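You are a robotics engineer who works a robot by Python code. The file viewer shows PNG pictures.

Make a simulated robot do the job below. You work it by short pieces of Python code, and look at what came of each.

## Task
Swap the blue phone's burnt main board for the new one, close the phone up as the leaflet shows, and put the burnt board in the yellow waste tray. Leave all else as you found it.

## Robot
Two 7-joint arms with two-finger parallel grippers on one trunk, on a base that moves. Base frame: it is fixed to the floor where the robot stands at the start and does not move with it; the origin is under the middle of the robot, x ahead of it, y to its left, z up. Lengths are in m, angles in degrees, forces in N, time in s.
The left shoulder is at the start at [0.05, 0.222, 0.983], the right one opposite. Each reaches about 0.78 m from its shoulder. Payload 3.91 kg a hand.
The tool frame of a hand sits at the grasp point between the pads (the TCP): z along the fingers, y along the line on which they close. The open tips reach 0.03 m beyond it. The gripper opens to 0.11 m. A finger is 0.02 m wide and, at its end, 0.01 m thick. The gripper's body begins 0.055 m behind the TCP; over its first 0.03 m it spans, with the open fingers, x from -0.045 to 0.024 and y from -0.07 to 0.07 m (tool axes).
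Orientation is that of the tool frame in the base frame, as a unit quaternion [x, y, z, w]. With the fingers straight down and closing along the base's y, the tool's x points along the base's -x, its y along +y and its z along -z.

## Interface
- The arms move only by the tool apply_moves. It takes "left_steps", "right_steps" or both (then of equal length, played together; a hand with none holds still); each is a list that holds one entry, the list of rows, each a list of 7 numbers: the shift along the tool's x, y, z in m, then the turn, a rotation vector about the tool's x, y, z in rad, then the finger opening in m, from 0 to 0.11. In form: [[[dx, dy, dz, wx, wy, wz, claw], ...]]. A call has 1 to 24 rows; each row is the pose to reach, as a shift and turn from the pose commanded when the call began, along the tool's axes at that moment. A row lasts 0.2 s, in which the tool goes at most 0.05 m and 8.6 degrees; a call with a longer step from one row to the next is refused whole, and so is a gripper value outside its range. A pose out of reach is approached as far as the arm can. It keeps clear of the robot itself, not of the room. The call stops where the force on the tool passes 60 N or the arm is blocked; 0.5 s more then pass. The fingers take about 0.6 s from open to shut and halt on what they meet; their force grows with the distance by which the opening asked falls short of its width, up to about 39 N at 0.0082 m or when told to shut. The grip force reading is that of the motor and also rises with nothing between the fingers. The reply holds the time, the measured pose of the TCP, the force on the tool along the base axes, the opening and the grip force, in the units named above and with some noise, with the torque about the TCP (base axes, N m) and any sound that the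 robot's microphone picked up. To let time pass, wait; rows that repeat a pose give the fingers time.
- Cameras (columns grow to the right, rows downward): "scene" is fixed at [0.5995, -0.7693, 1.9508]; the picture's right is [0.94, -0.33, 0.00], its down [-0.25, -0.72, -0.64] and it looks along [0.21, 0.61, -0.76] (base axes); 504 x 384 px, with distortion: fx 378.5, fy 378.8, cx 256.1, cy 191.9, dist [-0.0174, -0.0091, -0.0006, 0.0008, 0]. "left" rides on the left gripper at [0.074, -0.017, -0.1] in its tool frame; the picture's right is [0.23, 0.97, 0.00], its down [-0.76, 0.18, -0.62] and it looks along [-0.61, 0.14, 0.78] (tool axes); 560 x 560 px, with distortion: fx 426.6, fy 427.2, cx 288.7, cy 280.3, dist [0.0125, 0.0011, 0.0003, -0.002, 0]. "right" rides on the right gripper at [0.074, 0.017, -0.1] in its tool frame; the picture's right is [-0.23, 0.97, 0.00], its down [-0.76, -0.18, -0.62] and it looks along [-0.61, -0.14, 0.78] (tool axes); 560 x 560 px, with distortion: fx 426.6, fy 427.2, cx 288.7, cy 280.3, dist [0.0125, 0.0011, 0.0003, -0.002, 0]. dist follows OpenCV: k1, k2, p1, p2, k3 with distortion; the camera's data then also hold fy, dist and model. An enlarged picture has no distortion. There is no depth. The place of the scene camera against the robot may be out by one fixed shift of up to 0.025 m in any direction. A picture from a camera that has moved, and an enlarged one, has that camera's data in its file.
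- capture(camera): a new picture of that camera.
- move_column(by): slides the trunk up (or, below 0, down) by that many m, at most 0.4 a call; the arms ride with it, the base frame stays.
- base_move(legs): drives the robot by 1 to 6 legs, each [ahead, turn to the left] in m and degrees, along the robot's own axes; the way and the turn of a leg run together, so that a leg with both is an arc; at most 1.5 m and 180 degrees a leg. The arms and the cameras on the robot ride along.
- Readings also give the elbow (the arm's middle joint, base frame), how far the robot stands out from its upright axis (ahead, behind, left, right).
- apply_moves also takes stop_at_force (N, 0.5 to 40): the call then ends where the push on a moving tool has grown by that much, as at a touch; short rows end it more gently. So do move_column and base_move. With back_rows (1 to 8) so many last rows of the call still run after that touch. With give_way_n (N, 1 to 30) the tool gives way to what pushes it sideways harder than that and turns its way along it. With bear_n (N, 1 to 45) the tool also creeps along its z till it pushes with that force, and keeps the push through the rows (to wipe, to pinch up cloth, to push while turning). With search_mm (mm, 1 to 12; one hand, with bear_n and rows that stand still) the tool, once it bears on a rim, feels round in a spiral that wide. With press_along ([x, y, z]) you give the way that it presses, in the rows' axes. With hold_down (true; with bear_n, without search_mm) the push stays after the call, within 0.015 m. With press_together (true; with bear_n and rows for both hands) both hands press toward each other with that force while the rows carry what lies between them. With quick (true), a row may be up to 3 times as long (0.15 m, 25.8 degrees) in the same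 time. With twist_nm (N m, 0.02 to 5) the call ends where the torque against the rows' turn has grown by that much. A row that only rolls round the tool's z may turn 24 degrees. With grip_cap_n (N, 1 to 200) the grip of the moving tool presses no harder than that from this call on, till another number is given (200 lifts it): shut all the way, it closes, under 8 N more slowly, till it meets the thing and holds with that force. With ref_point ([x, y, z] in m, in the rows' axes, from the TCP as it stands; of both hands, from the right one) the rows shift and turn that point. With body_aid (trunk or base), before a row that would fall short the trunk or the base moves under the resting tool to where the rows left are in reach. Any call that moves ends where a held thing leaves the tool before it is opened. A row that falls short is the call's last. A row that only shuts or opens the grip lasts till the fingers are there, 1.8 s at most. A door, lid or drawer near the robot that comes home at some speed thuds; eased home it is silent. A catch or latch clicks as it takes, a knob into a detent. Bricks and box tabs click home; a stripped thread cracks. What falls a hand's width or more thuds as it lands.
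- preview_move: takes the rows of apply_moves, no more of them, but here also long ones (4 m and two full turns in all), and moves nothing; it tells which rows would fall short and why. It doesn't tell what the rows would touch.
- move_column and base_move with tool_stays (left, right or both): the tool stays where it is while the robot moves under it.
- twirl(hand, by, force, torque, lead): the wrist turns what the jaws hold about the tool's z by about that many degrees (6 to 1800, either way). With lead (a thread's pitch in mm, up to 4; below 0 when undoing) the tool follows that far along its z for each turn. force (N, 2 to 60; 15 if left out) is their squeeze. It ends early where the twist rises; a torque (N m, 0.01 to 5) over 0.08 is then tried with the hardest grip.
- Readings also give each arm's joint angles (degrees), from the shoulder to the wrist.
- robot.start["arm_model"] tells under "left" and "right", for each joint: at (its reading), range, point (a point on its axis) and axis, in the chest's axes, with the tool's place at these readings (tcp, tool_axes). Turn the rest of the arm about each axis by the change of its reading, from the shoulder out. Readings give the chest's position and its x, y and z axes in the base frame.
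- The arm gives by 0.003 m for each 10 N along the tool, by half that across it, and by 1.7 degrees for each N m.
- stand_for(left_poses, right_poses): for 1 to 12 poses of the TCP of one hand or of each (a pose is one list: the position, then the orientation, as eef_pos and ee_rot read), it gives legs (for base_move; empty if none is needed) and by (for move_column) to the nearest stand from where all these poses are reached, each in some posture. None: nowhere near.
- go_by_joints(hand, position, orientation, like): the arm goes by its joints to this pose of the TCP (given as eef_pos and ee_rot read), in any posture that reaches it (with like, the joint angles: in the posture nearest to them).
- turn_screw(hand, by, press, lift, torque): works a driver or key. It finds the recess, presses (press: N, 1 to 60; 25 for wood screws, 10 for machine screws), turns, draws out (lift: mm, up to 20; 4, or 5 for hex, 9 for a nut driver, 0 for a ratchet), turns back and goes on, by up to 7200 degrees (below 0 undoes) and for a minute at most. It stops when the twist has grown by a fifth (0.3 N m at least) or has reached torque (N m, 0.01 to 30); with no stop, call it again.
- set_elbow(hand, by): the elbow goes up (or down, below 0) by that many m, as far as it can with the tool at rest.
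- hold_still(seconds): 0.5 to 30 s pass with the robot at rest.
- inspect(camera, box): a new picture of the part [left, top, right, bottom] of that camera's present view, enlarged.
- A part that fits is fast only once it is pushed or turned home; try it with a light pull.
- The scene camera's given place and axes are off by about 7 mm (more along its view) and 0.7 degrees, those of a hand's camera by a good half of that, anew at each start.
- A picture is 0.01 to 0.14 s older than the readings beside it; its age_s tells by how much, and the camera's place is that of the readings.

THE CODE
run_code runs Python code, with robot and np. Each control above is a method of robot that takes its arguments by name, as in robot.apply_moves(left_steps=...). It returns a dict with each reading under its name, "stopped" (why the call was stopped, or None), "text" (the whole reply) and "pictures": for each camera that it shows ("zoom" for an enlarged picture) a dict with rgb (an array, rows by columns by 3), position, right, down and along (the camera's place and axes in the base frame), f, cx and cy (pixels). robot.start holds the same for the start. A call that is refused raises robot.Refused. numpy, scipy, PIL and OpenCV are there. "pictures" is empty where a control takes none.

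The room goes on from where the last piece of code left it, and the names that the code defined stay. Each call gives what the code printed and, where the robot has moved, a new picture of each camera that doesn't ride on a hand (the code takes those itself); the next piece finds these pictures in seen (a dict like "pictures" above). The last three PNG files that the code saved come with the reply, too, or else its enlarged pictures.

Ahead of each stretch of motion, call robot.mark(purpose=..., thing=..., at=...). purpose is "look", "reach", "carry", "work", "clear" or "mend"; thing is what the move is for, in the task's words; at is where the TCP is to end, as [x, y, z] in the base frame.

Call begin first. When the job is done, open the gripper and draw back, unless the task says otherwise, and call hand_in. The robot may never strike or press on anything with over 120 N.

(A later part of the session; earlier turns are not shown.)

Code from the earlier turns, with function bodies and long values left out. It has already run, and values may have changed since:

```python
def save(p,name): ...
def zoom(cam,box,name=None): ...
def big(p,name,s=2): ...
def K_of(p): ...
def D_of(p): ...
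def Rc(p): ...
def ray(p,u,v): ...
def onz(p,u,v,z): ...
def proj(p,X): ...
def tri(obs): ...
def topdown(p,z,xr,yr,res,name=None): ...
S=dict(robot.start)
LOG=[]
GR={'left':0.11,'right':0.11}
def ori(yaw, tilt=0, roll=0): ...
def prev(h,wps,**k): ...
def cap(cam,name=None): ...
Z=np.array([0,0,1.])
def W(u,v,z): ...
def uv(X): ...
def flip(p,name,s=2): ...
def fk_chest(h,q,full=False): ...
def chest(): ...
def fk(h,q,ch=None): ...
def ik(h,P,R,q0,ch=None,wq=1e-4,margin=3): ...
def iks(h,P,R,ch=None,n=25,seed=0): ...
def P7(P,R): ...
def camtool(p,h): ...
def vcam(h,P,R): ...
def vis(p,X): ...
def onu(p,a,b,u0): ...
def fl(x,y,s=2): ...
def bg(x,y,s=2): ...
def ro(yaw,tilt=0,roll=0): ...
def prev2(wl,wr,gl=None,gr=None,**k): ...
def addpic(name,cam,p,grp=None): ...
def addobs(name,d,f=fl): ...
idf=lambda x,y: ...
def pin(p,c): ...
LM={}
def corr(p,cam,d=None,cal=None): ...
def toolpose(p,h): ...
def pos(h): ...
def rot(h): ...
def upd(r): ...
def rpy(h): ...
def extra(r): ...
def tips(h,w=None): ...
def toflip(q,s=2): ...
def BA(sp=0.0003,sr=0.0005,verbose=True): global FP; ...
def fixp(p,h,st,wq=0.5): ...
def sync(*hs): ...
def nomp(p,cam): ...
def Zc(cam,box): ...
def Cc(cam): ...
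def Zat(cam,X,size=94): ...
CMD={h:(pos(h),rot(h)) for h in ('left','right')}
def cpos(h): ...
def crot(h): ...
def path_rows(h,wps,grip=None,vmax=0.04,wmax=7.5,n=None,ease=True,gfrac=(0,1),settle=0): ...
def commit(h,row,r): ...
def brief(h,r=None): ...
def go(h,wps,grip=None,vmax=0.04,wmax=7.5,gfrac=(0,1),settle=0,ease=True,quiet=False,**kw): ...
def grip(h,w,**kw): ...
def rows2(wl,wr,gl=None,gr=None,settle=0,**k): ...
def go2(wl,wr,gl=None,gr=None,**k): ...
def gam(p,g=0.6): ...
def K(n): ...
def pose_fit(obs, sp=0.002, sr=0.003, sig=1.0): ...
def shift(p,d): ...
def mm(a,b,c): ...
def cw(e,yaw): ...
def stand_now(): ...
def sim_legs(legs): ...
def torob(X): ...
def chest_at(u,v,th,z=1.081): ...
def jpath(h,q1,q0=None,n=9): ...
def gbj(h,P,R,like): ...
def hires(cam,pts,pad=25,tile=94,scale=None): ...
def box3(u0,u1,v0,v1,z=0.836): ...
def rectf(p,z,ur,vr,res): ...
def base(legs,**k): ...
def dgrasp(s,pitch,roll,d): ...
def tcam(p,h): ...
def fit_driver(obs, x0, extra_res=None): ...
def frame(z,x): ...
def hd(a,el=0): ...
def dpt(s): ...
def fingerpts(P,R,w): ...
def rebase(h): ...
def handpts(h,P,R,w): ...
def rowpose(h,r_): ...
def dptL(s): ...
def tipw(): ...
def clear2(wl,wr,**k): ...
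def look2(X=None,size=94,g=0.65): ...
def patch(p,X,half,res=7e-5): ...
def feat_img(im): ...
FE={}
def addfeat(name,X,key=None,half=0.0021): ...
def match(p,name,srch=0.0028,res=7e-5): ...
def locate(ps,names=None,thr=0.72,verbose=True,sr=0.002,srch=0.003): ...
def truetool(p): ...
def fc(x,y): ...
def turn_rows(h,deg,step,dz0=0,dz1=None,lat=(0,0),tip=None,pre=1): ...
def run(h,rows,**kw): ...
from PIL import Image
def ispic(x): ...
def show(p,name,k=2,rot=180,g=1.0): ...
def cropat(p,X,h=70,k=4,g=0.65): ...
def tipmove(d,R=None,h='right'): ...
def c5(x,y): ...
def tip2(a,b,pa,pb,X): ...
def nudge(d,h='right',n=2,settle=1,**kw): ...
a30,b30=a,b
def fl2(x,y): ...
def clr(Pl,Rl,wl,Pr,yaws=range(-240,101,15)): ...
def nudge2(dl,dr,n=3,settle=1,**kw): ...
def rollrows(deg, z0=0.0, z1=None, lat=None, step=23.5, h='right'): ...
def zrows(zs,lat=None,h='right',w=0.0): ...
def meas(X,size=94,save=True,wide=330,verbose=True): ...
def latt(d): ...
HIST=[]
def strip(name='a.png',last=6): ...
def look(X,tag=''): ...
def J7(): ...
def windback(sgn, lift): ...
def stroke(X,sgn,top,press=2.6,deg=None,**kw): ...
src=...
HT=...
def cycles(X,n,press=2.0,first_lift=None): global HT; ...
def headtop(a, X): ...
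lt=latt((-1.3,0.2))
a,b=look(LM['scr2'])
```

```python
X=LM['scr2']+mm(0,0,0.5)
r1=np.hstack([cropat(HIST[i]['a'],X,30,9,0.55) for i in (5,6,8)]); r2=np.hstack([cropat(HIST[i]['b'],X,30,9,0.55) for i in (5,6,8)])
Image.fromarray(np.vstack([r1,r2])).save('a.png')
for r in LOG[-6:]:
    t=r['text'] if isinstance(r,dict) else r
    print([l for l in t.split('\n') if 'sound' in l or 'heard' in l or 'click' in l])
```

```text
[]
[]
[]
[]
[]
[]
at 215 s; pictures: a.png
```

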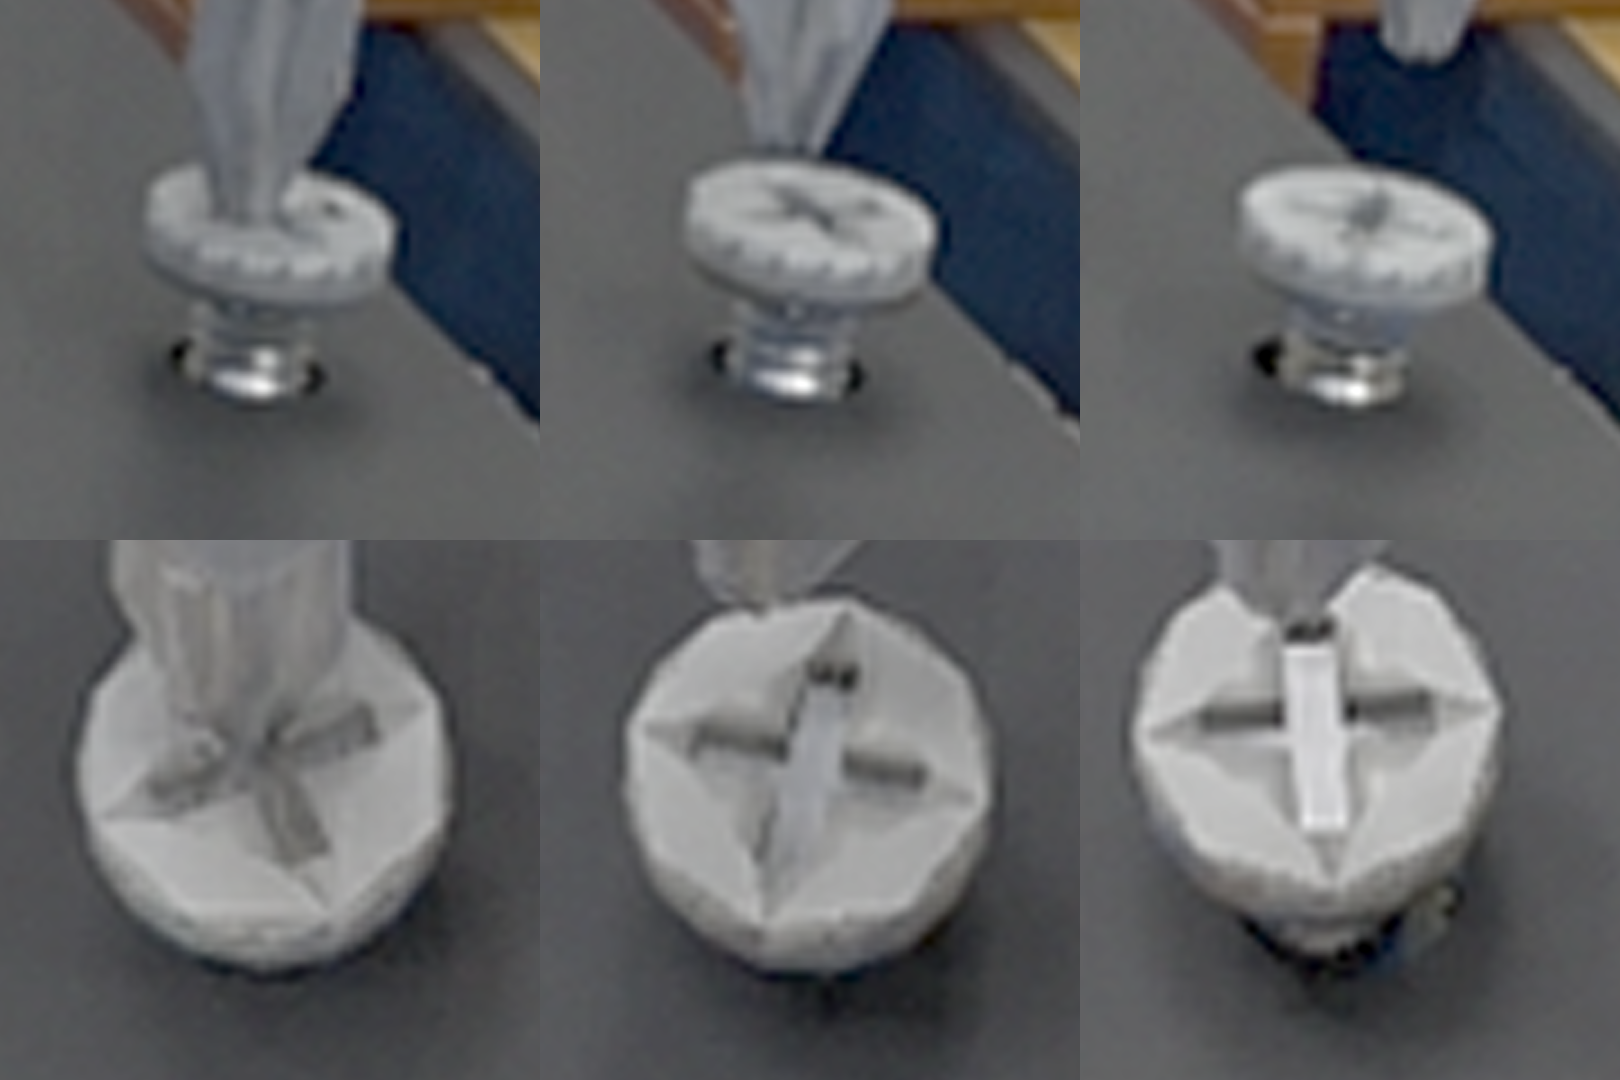

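```python
nudge(mm(0.2,0.2,-3.0),n=3,settle=2); print(S.get('right_mean force'))
a,b=look(LM['scr2'])
robot.mark(purpose='carry',thing='shield screw',at=[float(x) for x in LM['scr2']+mm(0,0,68)])
nudge(mm(0,0,3.0),n=3,settle=0)
a,b=look(LM['scr2']); strip(last=3)
```

```text
right t 216.5 uvz [0.7528 0.0357 0.8981] err [ 0.7 -1.2  0.5] ytr [158.97   0.06  -0.19] F [-0.6 -0.7 -0.7] w 0.0091 ff 39.4 J [ 94  -3 -94  69 -85  87 130] stop None
  > left_mean force: [-0.12, -0.24, -0.16]
  > right_mean force: [0.14, 0.21, 0.08]
  M [0.0, 0.0, 0.01]
[0.14, 0.21, 0.08]
tip-target [-0.75 -0.27  1.43] axis [-0.13 -0.41  1.42]
right t 217.3 uvz [0.7528 0.0365 0.9001] err [ 0.7 -0.4 -0.5] ytr [158.88   0.04  -0.17] F [-0.  -0.6 -0.2] w 0.0091 ff 39.2 J [ 94  -3 -94  69 -85  87 130] stop None
  M [-0.01, -0.03, 0.0]
tip-target [-0.79 -0.26  3.46] axis [-0.17 -0.41  3.46]
at 217 s; pictures: scene, a.png
```

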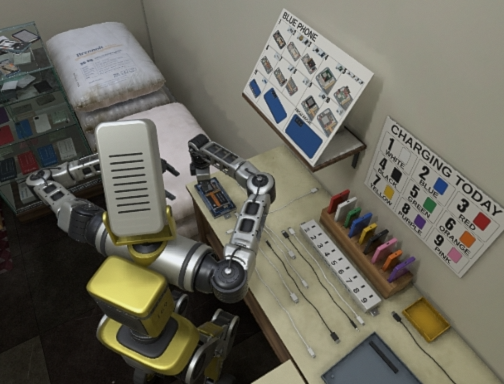

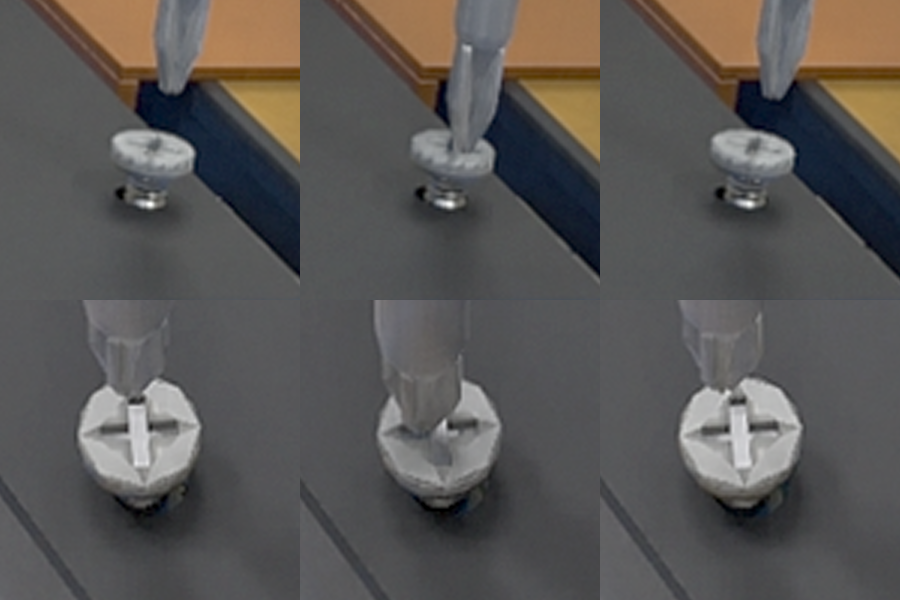

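```python
robot.mark(purpose='work',thing='shield screw',at=[float(x) for x in LM['scr2']+mm(0,0,60)])
lt=latt((0.35,0.4))
run('right',zrows([1.6,2.8,3.8],lt)+rollrows(-45,3.8,lat=lt)+zrows([3.8,3.8],lt,w=-45))
a,b=look(LM['scr2']); print(headtop(a,LM['scr2']))
nudge(mm(0,0,4.0),n=3,settle=0)
a,b=look(LM['scr2']); strip(last=3)
```

```text
right t 218.9 uvz [0.7521 0.0371 0.8984] err [-0.4 -0.2  1.6] ytr [-156.26   -0.06   -0.37] F [0.8 0.4 4. ] w 0.0091 ff 40.0 J [ 93  -3 -94  69 -86  87  85] stop None
  > left_mean force: [-0.13, -0.3, -0.32]
  > right_mean force: [1.06, 0.67, 4.48]
  M [0.1, -0.05, 0.02]
tip-target [-0.6   0.3   1.48] axis [-0.06  0.64  1.48]
(np.float64(1.2800000000000016), 40.175113677978516)
right t 219.8 uvz [0.7514 0.0373 0.8995] err [-1.1 -0.  -1.3] ytr [-156.24    0.03   -0.21] F [ 0.7 -0.2 -0.7] w 0.0091 ff 39.2 J [ 93  -3 -94  69 -86  88  85] stop None
  M [-0.02, -0.01, -0.02]
tip-target [-0.87  0.11  3.67] axis [-0.33  0.44  3.67]
at 220 s; pictures: scene, a.png
```

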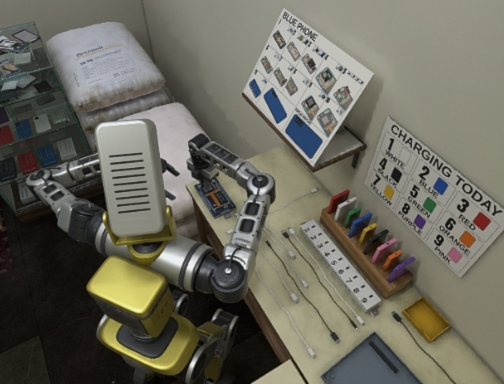

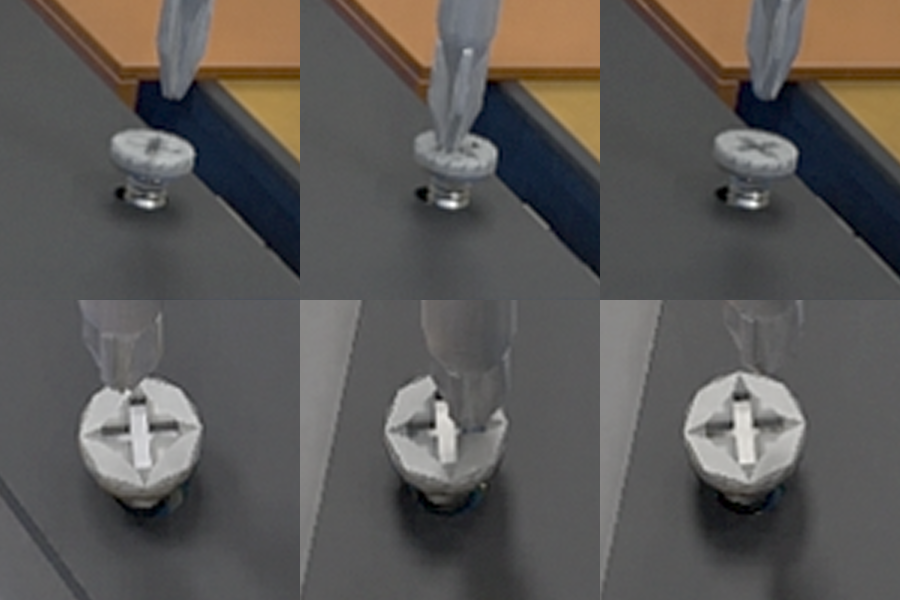

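```python
def hop(d,j7,arc=0.0,h='right',dl=None):
    p0,r0=CMD[h]; deg=j7-J7(); n=max(int(np.ceil(abs(deg)/8.3)),int(np.ceil(np.linalg.norm(d)/0.012)),3); rows=[]; L=[]
    for i in range(1,n+1):
        t=i/n; s=t*t*(3-2*t); dd=d*s+mm(0,0,arc*np.sin(np.pi*t))
        rows.append([float(x) for x in np.r_[r0.inv().apply(dd),0,0,np.radians(deg)*t,GR[h]]])
        if dl is not None: L.append([float(x) for x in np.r_[crot('left').inv().apply(dl*s),0,0,0,GR['left']]])
    if dl is None: return run(h,rows)
    r=upd(robot.apply_moves(left_steps=[L],right_steps=[rows])); commit('left',L[-1],r); commit('right',rows[-1],r); brief('left'); brief('right'); extra(r)
def stroke(X,sgn,ht,press=2.8,deg=None,hover=None,**kw):
    a,b=look(X,'hover') if hover is None else hover
    for it in range(4):
        e=b['axis'][:2]; gap=b['off'][2]-ht
        if np.linalg.norm(e)<0.55 and gap<2.2: break
        nudge(mm(-0.75*e[0],-0.75*e[1],-max(gap-0.7,0)),n=1,settle=0); a,b=look(X,'hover')
    e=b['axis'][:2]; gap=b['off'][2]-ht
    if np.linalg.norm(e)>0.9: raise RuntimeError('not centred')
    deg=(sgn*163-J7()) if deg is None else deg
    dz=gap+press
    r=run('right',zrows([gap+0.4,dz])+rollrows(deg,dz),**kw)
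    a,b=look(X,'end'); return b['off'][2]
robot.mark(purpose='reach',thing='shield screw',at=[float(x) for x in LM['scr3']+mm(0,0,61)])
hop(LM['scr3']-LM['scr2']+mm(0.33,-0.44,-1.9),162,arc=1.5)
robot.mark(purpose='work',thing='shield screw',at=[float(x) for x in LM['scr3']+mm(0,0,59)])
HT=stroke(LM['scr3'],-1,0.15,press=4.0); print('top',HT); strip(last=4)
```

```text
right t 222.2 uvz [0.7873 0.0353 0.8988] err [ 1.4 -1.7 -0.1] ytr [126.42   0.15  -0.31] F [ 0.6  0.6 -0.2] w 0.0091 ff 39.6 J [ 94  -2 -95  65 -84  87 157] stop None
  M [0.0, 0.01, -0.01]
tip-target [0.66 0.07 1.95] axis [ 1.11 -0.39  1.95]
right t 222.5 uvz [0.7866 0.0374 0.8979] err [1.5 0.  0.1] ytr [126.53   0.14  -0.27] F [-0.2 -0.5  0.2] w 0.0091 ff 39.1 J [ 94  -2 -95  65 -84  86 156] stop None
  M [-0.03, 0.01, -0.01]
tip-target [-0.24  0.77  1.02] axis [0.2  0.32 1.02]
right t 226.3 uvz [0.7854 0.0371 0.8976] err [ 0.3 -0.3  4.7] ytr [86.09  0.36 -0.23] F [ 0.7 -0.6 10.2] w 0.0091 ff 38.9 J [  91   -2  -91   65  -89   89 -163] stop None
  M [-0.01, -0.03, -0.02]
tip-target [0.25 0.66 0.56] axis [0.3  0.03 0.56]
top 0.5610890188628703
at 226 s; pictures: scene, a.png
```

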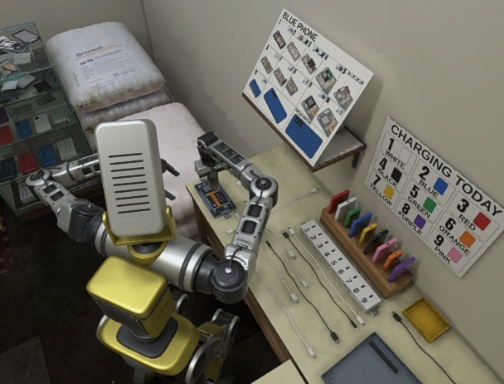

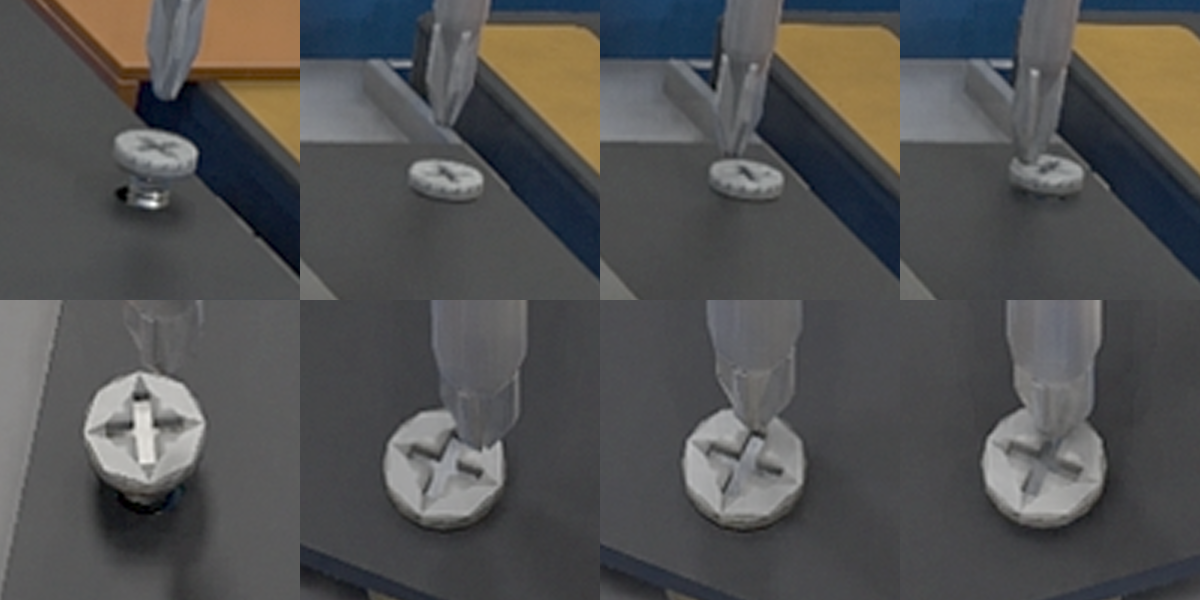

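```python
def cycles(X,n,press=2.8,first_lift=None):
    global HT
    for k in range(n):
        windback(-1,(first_lift if (k==0 and first_lift) else press+1.7))
        h=stroke(X,-1,HT,press); d=h-HT; HT=h; print('== top',round(HT,2),'rise',round(d,2),'side',np.round(headtop(HIST[-1]['a'],X),2))
        if not 0.1<d<0.48 or S.get('stopped'): break
    strip()
cycles(LM['scr3'],3,first_lift=5.7)
```

```text
right t 230.0 uvz [0.7869 0.0375 0.8984] err [ 1.8  0.2 -0.2] ytr [120.42   0.12   0.08] F [ 0.4  0.  -0.3] w 0.0091 ff 39.0 J [ 94  -2 -96  64 -84  86 162] stop None
  M [0.03, -0.03, 0.03]
tip-target [-0.02  0.52  1.44] axis [0.37 0.02 1.44]
right t 233.7 uvz [0.7864 0.0368 0.8969] err [ 1.4 -0.5  2. ] ytr [85.58  0.44 -0.  ] F [-1.3 -0.2  5.6] w 0.0091 ff 39.3 J [  91   -2  -91   65  -88   89 -162] stop None
  M [0.0, -0.02, -0.01]
tip-target [0.02 0.79 0.89] axis [0.06 0.16 0.88]
== top 0.89 rise 0.32 side [ 0.62 39.82]
right t 237.2 uvz [0.7848 0.0364 0.8991] err [-0.2 -1.  -0.3] ytr [120.31  -0.18  -0.14] F [0.7 0.1 0.1] w 0.0091 ff 39.0 J [ 95  -2 -97  64 -82  86 163] stop None
  M [0.02, -0.02, 0.01]
tip-target [-0.79  0.49  2.17] axis [-0.4  -0.    2.18]
right t 240.8 uvz [0.786  0.035  0.8976] err [ 1.  -2.3  2.3] ytr [85.56  0.27 -0.06] F [-0.9  0.1  5.9] w 0.0091 ff 39.2 J [  91   -2  -92   65  -88   89 -162] stop None
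  M [-0.06, -0.01, -0.01]
tip-target [-0.3   0.43  1.11] axis [-0.26 -0.2   1.11]
== top 1.11 rise 0.23 side [ 0.86 40.39]
right t 244.6 uvz [0.7852 0.0374 0.8987] err [ 0.2  0.1 -1.1] ytr [120.43   0.24  -0.07] F [ 0.2 -0.3  0.2] w 0.0091 ff 39.2 J [ 97  -2 -99  65 -80  84 162] stop None
  M [-0.01, 0.0, -0.01]
tip-target [-1.05  0.98  2.35] axis [-0.65  0.48  2.35]
right t 245.0 uvz [0.7867 0.0375 0.8991] err [ 1.2  0.6 -0.2] ytr [120.54   0.22  -0.07] F [-0.9  0.7  0. ] w 0.0091 ff 38.6 J [ 97  -2 -99  65 -80  84 162] stop None
  M [-0.02, 0.0, 0.0]
tip-target [-0.24  0.53  2.26] axis [0.15 0.03 2.25]
right t 248.6 uvz [0.7851 0.0353 0.8984] err [-0.5 -1.7  3.1] ytr [85.31  0.25 -0.38] F [-0.6 -0.6  5.6] w 0.0091 ff 39.7 J [  92   -2  -92   65  -88   89 -162] stop None
  M [-0.01, 0.01, 0.0]
tip-target [0.08 0.43 1.41] axis [ 0.12 -0.2   1.41]
== top 1.41 rise 0.29 side [ 1.12 39.37]
at 249 s; pictures: scene, a.png
```

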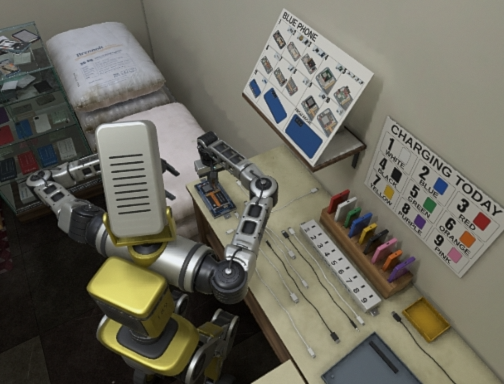

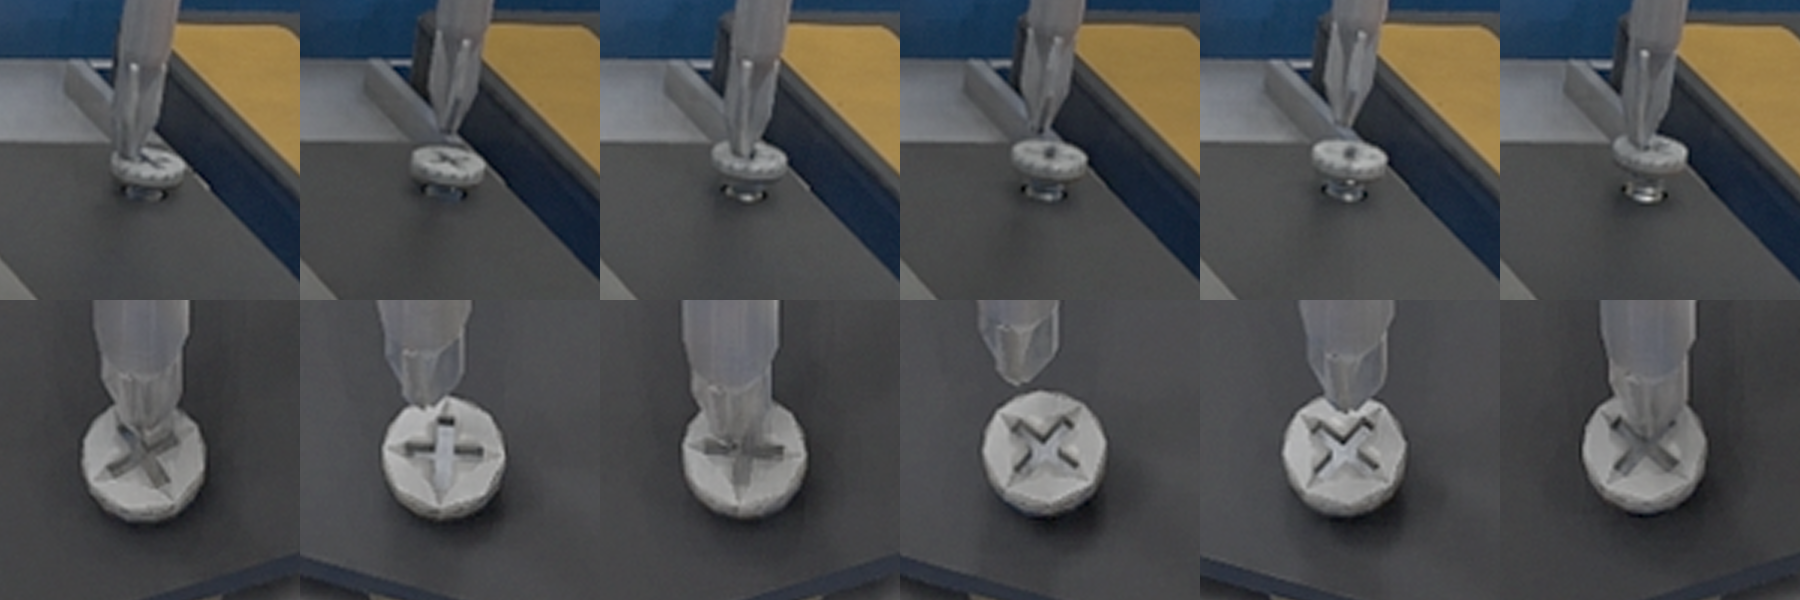

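```python
cycles(LM['scr3'],1,press=2.4,first_lift=4.5); strip(last=3)
```

```text
right t 252.2 uvz [0.7864 0.0377 0.8994] err [ 0.9  0.7 -0.4] ytr [120.74   0.07  -0.15] F [1.5 0.4 0.4] w 0.0091 ff 39.3 J [ 96  -2 -98  65 -81  85 162] stop None
  M [0.0, -0.01, -0.01]
tip-target [-0.78  0.3   3.28] axis [-0.38 -0.2   3.28]
right t 255.9 uvz [0.7856 0.0377 0.8975] err [0.1 0.8 1.9] ytr [85.78  0.21 -0.18] F [-0.9 -0.5  6. ] w 0.0091 ff 38.5 J [  92   -2  -92   65  -88   89 -162] stop None
  > heard: pop
  M [-0.05, -0.05, -0.01]
tip-target [-0.36  0.23  1.51] axis [-0.32 -0.4   1.51]
== top 1.51 rise 0.11 side [ 1.16 30.57]
at 256 s; pictures: scene, a.png
```

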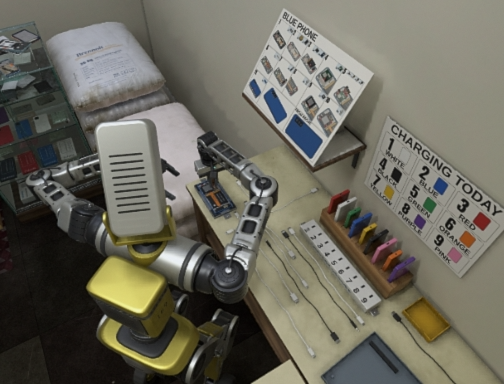

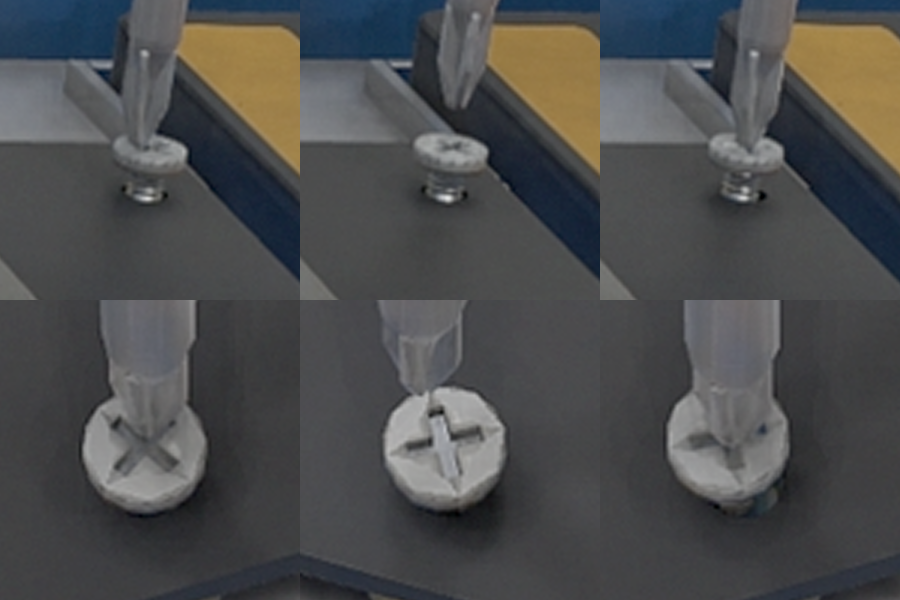

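```python
for r in LOG:
    t=r['text'] if isinstance(r,dict) else r
    s_=[l for l in t.split('\n') if 'heard' in l]
    if s_: print(t.split('\n')[0],s_)
print(clr(cpos('left'),crot('left'),0.11,LM['scr1']+mm(0,0,58)))
for dl in (mm(-12,20,0),mm(-15,30,0)):
    print(clr(cpos('left')+dl,crot('left'),0.11,LM['scr1']+mm(0,0,58)))
print(S['left_joint angles'])
```

```text
time_s: 29.2 ['heard: pop']
time_s: 255.9 ['heard: pop']
[51 60 61 61 60 51 44 34 36 36 34 40 44 36 19 15 10 17 35 34 36 36 34]
[73 79 82 80 76 67 57 53 57 53 54 60 63 45 35 31 30 38 57 53 57 53 54]
[82 87 89 87 82 73 62 61 64 60 62 68 68 49 43 37 37 47 62 61 64 60 62]
[49.9, 71.4, -51.3, 122.2, 94.1, -60.9, -23.5]
at 256 s; pictures: none, as the robot has not moved
```

```python
robot.mark(purpose='reach',thing='shield screw',at=[float(x) for x in LM['scr1']+mm(0,0,61)])
run('right',zrows([-2.4,-4.4])+rollrows(210,-4.4))
hop(LM['scr1']-LM['scr3']+mm(0.3,0.3,-1.3),158,arc=2.0,dl=mm(-12,20,0))
robot.mark(purpose='work',thing='shield screw',at=[float(x) for x in LM['scr1']+mm(0,0,59)])
HT=stroke(LM['scr1'],-1,0.2,press=3.8); print('top',HT); strip(last=4)
```

```text
right t 258.4 uvz [0.7858 0.0371 0.8988] err [ 0.3  0.1 -1.2] ytr [-124.04   -0.1    -0.13] F [ 0.5 -0.4 -1. ] w 0.0091 ff 39.0 J [ 95  -2 -96  65 -83  86  47] stop None
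  M [0.01, -0.02, -0.01]
left t 261.6 uvz [0.6291 0.1182 0.9006] err [ 0.4 -3.1  0.6] ytr [-29.83  38.     0.13] F [ 0.1 -0.5  0.2] w 0.1077 ff 0.1 J [ 49  75 -50 120  99 -61 -29] stop None
right t 261.6 uvz [0.7446 0.0766 0.8976] err [-0.3  1.1 -1.1] ytr [124.79  -0.18   0.05] F [-0.5 -0.4 -1.5] w 0.0091 ff 38.9 J [  96  -14 -100   52  -78   85  157] stop None
tip-target [-0.33  0.9   2.02] axis [0.1  0.43 2.03]
right t 265.3 uvz [0.7461 0.0746 0.8971] err [ 1.1 -0.9  4. ] ytr [85.06  0.22 -0.18] F [-0.5 -0.5  8.6] w 0.0091 ff 39.2 J [  92  -12  -92   54  -87   89 -162] stop None
  M [-0.01, 0.01, 0.01]
tip-target [0.5  0.35 0.21] axis [ 0.53 -0.28  0.21]
top 0.20746050635844782
at 265 s; pictures: scene, a.png
```

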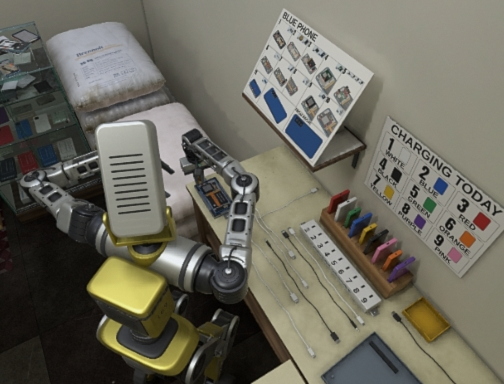

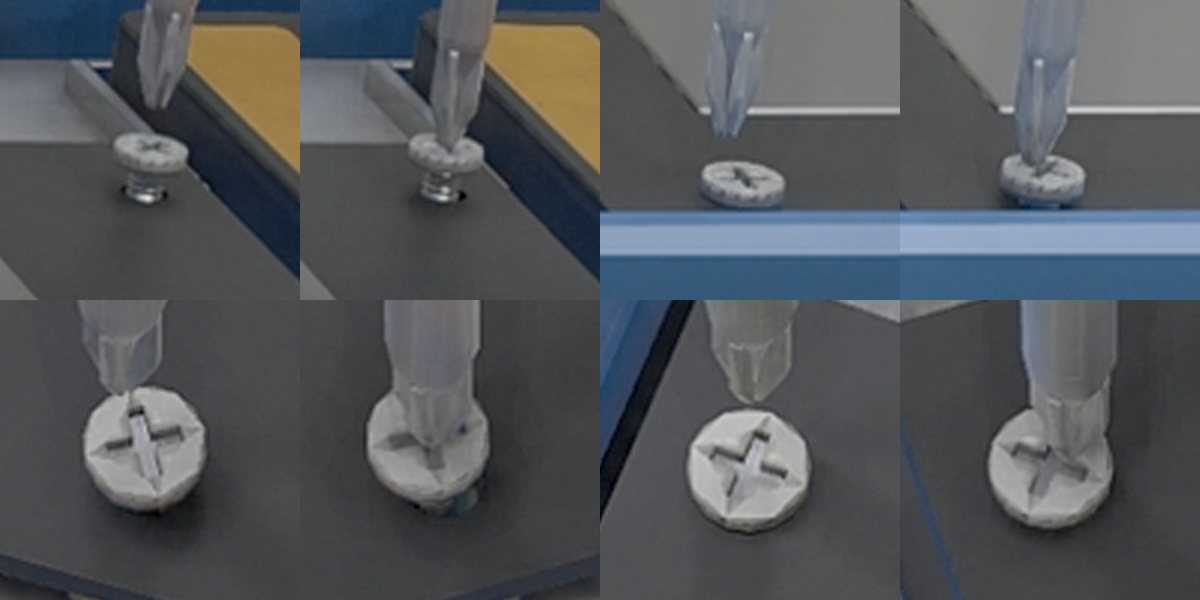

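```python
cycles(LM['scr1'],3,first_lift=5.6)
```

```text
right t 269.0 uvz [0.7459 0.0758 0.8986] err [ 0.9  0.3 -0.1] ytr [120.14  -0.02  -0.11] F [ 0.8  0.1 -0.9] w 0.0091 ff 38.6 J [ 96 -13 -99  53 -79  85 162] stop None
  M [0.04, 0.0, 0.02]
tip-target [-0.15  0.95  2.34] axis [0.25 0.45 2.34]
right t 272.7 uvz [0.7463 0.0755 0.8971] err [ 1.4 -0.   3.4] ytr [84.96  0.31 -0.05] F [-0.1 -0.3  6.6] w 0.0091 ff 38.9 J [  92  -12  -92   54  -87   89 -162] stop None
  M [-0.04, -0.01, -0.01]
tip-target [0.25 0.76 0.49] axis [0.28 0.12 0.48]
== top 0.49 rise 0.28 side [ 0.52 29.77]
right t 276.4 uvz [0.7456 0.0745 0.8986] err [ 0.7 -1.   0.4] ytr [120.22  -0.07  -0.16] F [-0.4  0.1  0.1] w 0.0091 ff 38.6 J [ 96 -13 -99  53 -79  85 162] stop None
  M [-0.04, -0.02, -0.02]
tip-target [0.35 0.55 2.1 ] axis [0.75 0.05 2.1 ]
right t 276.9 uvz [0.7442 0.0755 0.8975] err [-0.2  0.   0.2] ytr [120.1    0.15  -0.12] F [ 0.3 -0.3 -0.6] w 0.0091 ff 39.1 J [ 96 -13 -99  54 -79  85 162] stop None
  M [-0.04, 0.0, 0.01]
tip-target [-0.93  0.35  0.83] axis [-0.54 -0.15  0.83]
right t 277.1 uvz [0.7442 0.0755 0.8974] err [-0.6 -0.1  0.1] ytr [120.11   0.15  -0.13] F [ 0.5 -0.1  1.8] w 0.0091 ff 39.5 J [ 96 -13 -99  54 -79  85 162] stop None
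  M [-0.03, 0.0, 0.01]
tip-target [-0.96  0.38  0.79] axis [-0.57 -0.12  0.79]
right t 277.4 uvz [0.7443 0.0754 0.8974] err [-0.9 -0.2  0.1] ytr [120.18   0.2   -0.13] F [0.1 1.1 2.1] w 0.0091 ff 38.9 J [ 96 -13 -99  54 -79  85 162] stop None
  M [0.04, 0.05, -0.01]
tip-target [-0.95  0.36  0.81] axis [-0.55 -0.14  0.81]
right t 277.7 uvz [0.7448 0.0741 0.8959] err [-0.9 -1.6 -1.4] ytr [120.14   0.2   -0.07] F [-0.9  1.6  2.3] w 0.0091 ff 39.0 J [ 96 -13 -99  54 -79  85 162] stop None
  M [0.02, 0.04, -0.02]
tip-target [-0.53  0.2   0.78] axis [-0.14 -0.3   0.78]
right t 281.5 uvz [0.7451 0.0763 0.8975] err [-0.6  0.6  3.3] ytr [85.18  0.06  0.1 ] F [ 0.7 -2.1  5. ] w 0.0091 ff 39.1 J [  92  -13  -92   53  -87   89 -163] stop None
  M [-0.15, 0.03, -0.03]
tip-target [0.22 0.77 0.75] axis [0.25 0.13 0.76]
== top 0.75 rise 0.27 side [ 3.32 25.47]
right t 285.1 uvz [0.7471 0.075  0.8989] err [ 1.4 -0.7  0.2] ytr [119.14  -0.12  -0.28] F [ 0.9  0.  -0.1] w 0.0091 ff 39.0 J [  96  -13 -100   53  -79   85  163] stop None
  M [-0.02, 0.01, 0.01]
tip-target [0.86 0.15 1.59] axis [ 1.24 -0.36  1.59]
right t 285.4 uvz [0.7454 0.075  0.8986] err [ 0.7 -1.   0. ] ytr [119.26  -0.13  -0.19] F [ 0.7 -0.2 -0.1] w 0.0091 ff 39.0 J [  96  -13 -100   53  -79   85  163] stop None
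  M [0.0, -0.01, -0.01]
tip-target [-0.14  0.62  1.71] axis [0.24 0.12 1.72]
right t 289.0 uvz [0.7453 0.0751 0.8981] err [ 0.6 -0.9  3.3] ytr [85.12 -0.14 -0.26] F [ 0.1 -0.7  6.3] w 0.0091 ff 39.3 J [  92  -13  -93   53  -87   89 -162] stop None
  M [0.0, -0.01, 0.01]
tip-target [0.19 0.8  1.02] axis [0.23 0.17 1.03]
== top 1.02 rise 0.27 side [ 3.34 33.64]
at 289 s; pictures: scene, a.png
```

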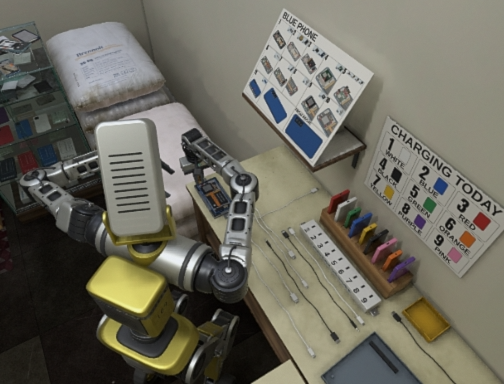

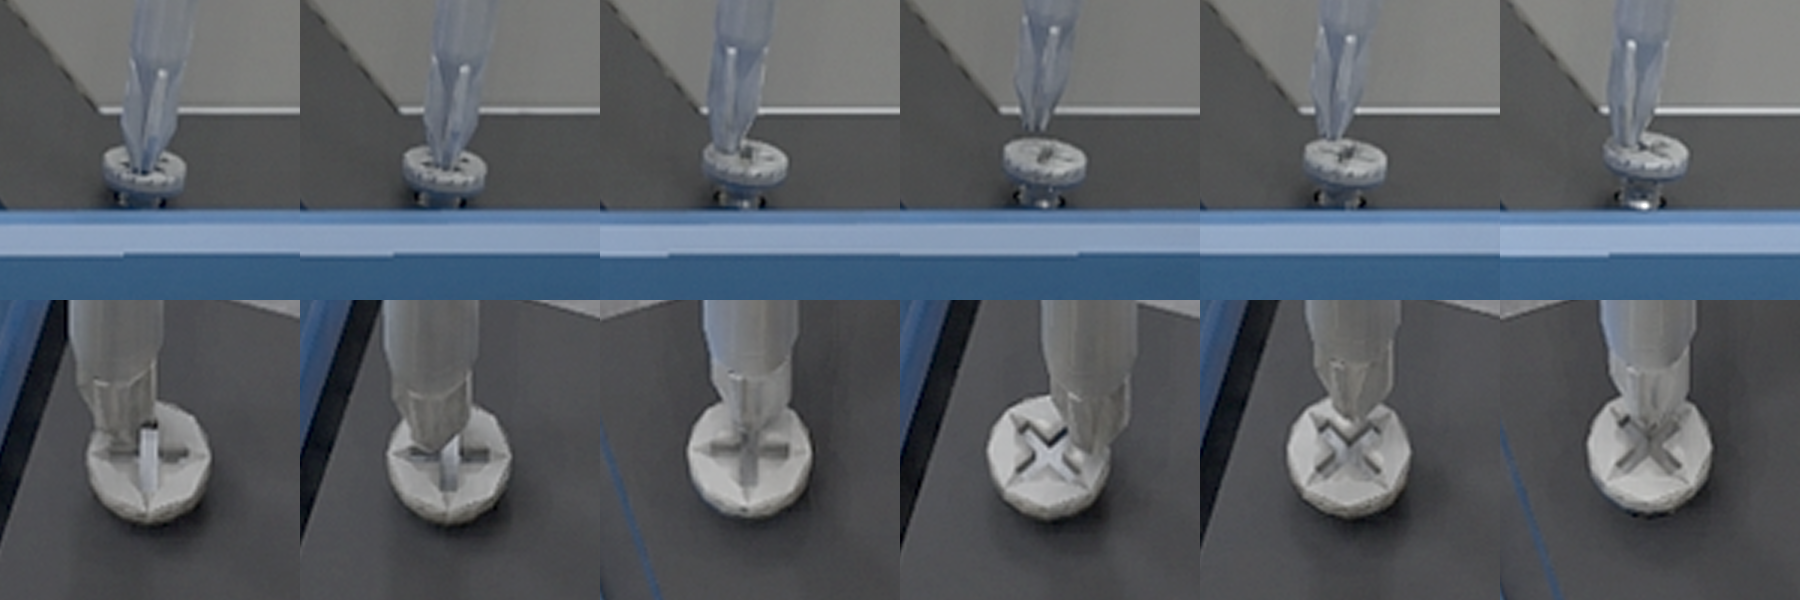

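```python
run('right',zrows([-2.5,-4.6])+rollrows(240,-4.6))
HT=stroke(LM['scr1'],-1,HT+0.15,press=2.4); print(HT); strip(last=3)
```

```text
right t 292.1 uvz [0.7446 0.0747 0.8997] err [-0.1 -1.3  0.3] ytr [-154.5    -0.08   -0.19] F [-0.1  0.6 -1.3] w 0.0091 ff 39.3 J [ 94 -13 -97  53 -82  86  77] stop None
  M [0.02, 0.0, -0.06]
tip-target [-0.69  0.41  3.31] axis [-0.16  0.77  3.31]
right t 292.6 uvz [0.7439 0.0743 0.8984] err [-0.9 -1.2  0.4] ytr [-154.5    -0.03   -0.27] F [-0.1  0.6 -0.4] w 0.0091 ff 39.5 J [ 94 -13 -97  54 -82  86  77] stop None
  M [-0.02, 0.0, -0.01]
tip-target [-1.14 -0.33  2.25] axis [-0.61  0.02  2.25]
right t 293.1 uvz [0.7467 0.0743 0.8987] err [ 1.4 -1.1  1.1] ytr [-154.51   -0.05   -0.28] F [-1.1  0.5  1.8] w 0.0091 ff 38.8 J [ 94 -13 -97  54 -82  86  77] stop None
  M [0.01, 0.04, -0.02]
tip-target [-0.53 -0.65  1.98] axis [-0.   -0.3   1.98]
right t 296.2 uvz [0.7459 0.0759 0.8984] err [0.6 0.4 4. ] ytr [85.41  0.36 -0.22] F [0.1 1.  6.5] w 0.0091 ff 39.0 J [  92  -13  -93   54  -87   88 -162] stop None
  M [0.09, 0.01, 0.0]
tip-target [0.09 1.   1.08] axis [0.12 0.37 1.08]
1.0843676515459588
at 296 s; pictures: scene, a.png
```

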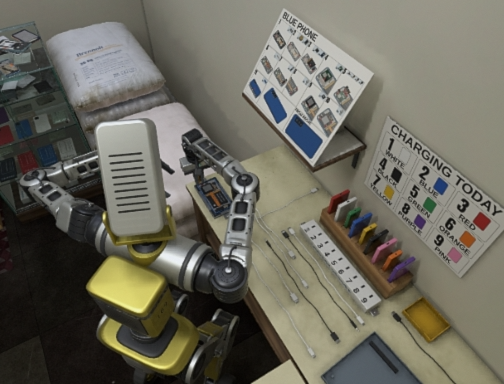

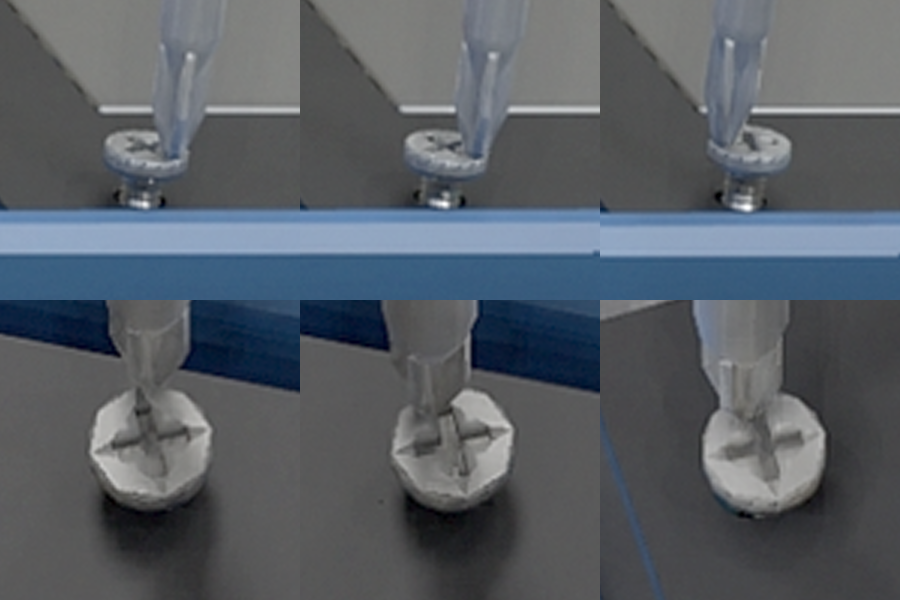

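```python
robot.mark(purpose='clear',thing='shield screw',at=[float(x) for x in LM['scr1']+mm(0,0,66)])
nudge(mm(0,0,7.5),n=2,settle=0)
a,b=look(LM['scr1'])
NG=[n for n in FE if n[0]!='g']
def shot(cam,X,size=94,wide=330,names=None):
    c0=Cc(cam); c=proj(c0,X)
    def zz(size):
        l=int(np.clip(c[0]-size/2,0,560-size)); t=int(np.clip(c[1]-size/2,0,560-size)); return Zc(cam,[l,t,l+size,t+size])
    return locate([zz(size),zz(wide)],names=names or NG)
def goff(ps):
    for n in ('g1','g2','g3','g4'):
        for p in ps:
            m=match(p,n,0.002)
            if m and m[0]>0.7: print(n,round(m[0],2),(uv(onz(p,*m[1],FE[n][0][2])-FE[n][0])*1000).round(2)[:2])
pl1=shot('left',LM['g3']+mm(10,10,0),110,200); goff(pl1); pr1=shot('right',LM['g3']+mm(15,-5,0),180,330); goff(pr1)
flip(gam(pl1[0],0.7),'a.png',2); flip(gam(pr1[0],0.7),'b.png',2); strip('c.png',4)
```

```text
right t 297.0 uvz [0.7454 0.0752 0.9016] err [ 0.1 -0.2 -0.3] ytr [85.53  0.09 -0.05] F [-0.4 -0.  -0.3] w 0.0091 ff 39.0 J [  92  -13  -92   53  -87   89 -163] stop None
  M [0.02, 0.0, -0.03]
tip-target [0.19 0.69 5.4 ] axis [0.23 0.06 5.4 ]
loc 19 d [-0.35  0.27  0.36] [-0.13 -0.02  0.04] rms 0.039 []
g1 0.96 [ 0.12 -0.  ]
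g1 0.92 [0.09 0.01]
g3 0.9 [ 0.2  -0.06]
g3 0.85 [ 0.17 -0.11]
g4 0.97 [ 0.29 -0.09]
g4 0.89 [ 0.2  -0.13]
loc 14 d [ 0.95 -0.37  0.9 ] [-0.3   0.    0.08] rms 0.174 ['y2', 'y2']
g1 0.98 [ 0.1  -0.03]
g2 0.98 [0.08 0.08]
g2 0.97 [0.1  0.01]
g3 0.98 [0.03 0.05]
g3 0.97 [ 0.05 -0.02]
g4 0.99 [0.06 0.04]
g4 0.98 [ 0.08 -0.05]
at 297 s; pictures: scene, a.png, b.png, c.png
```

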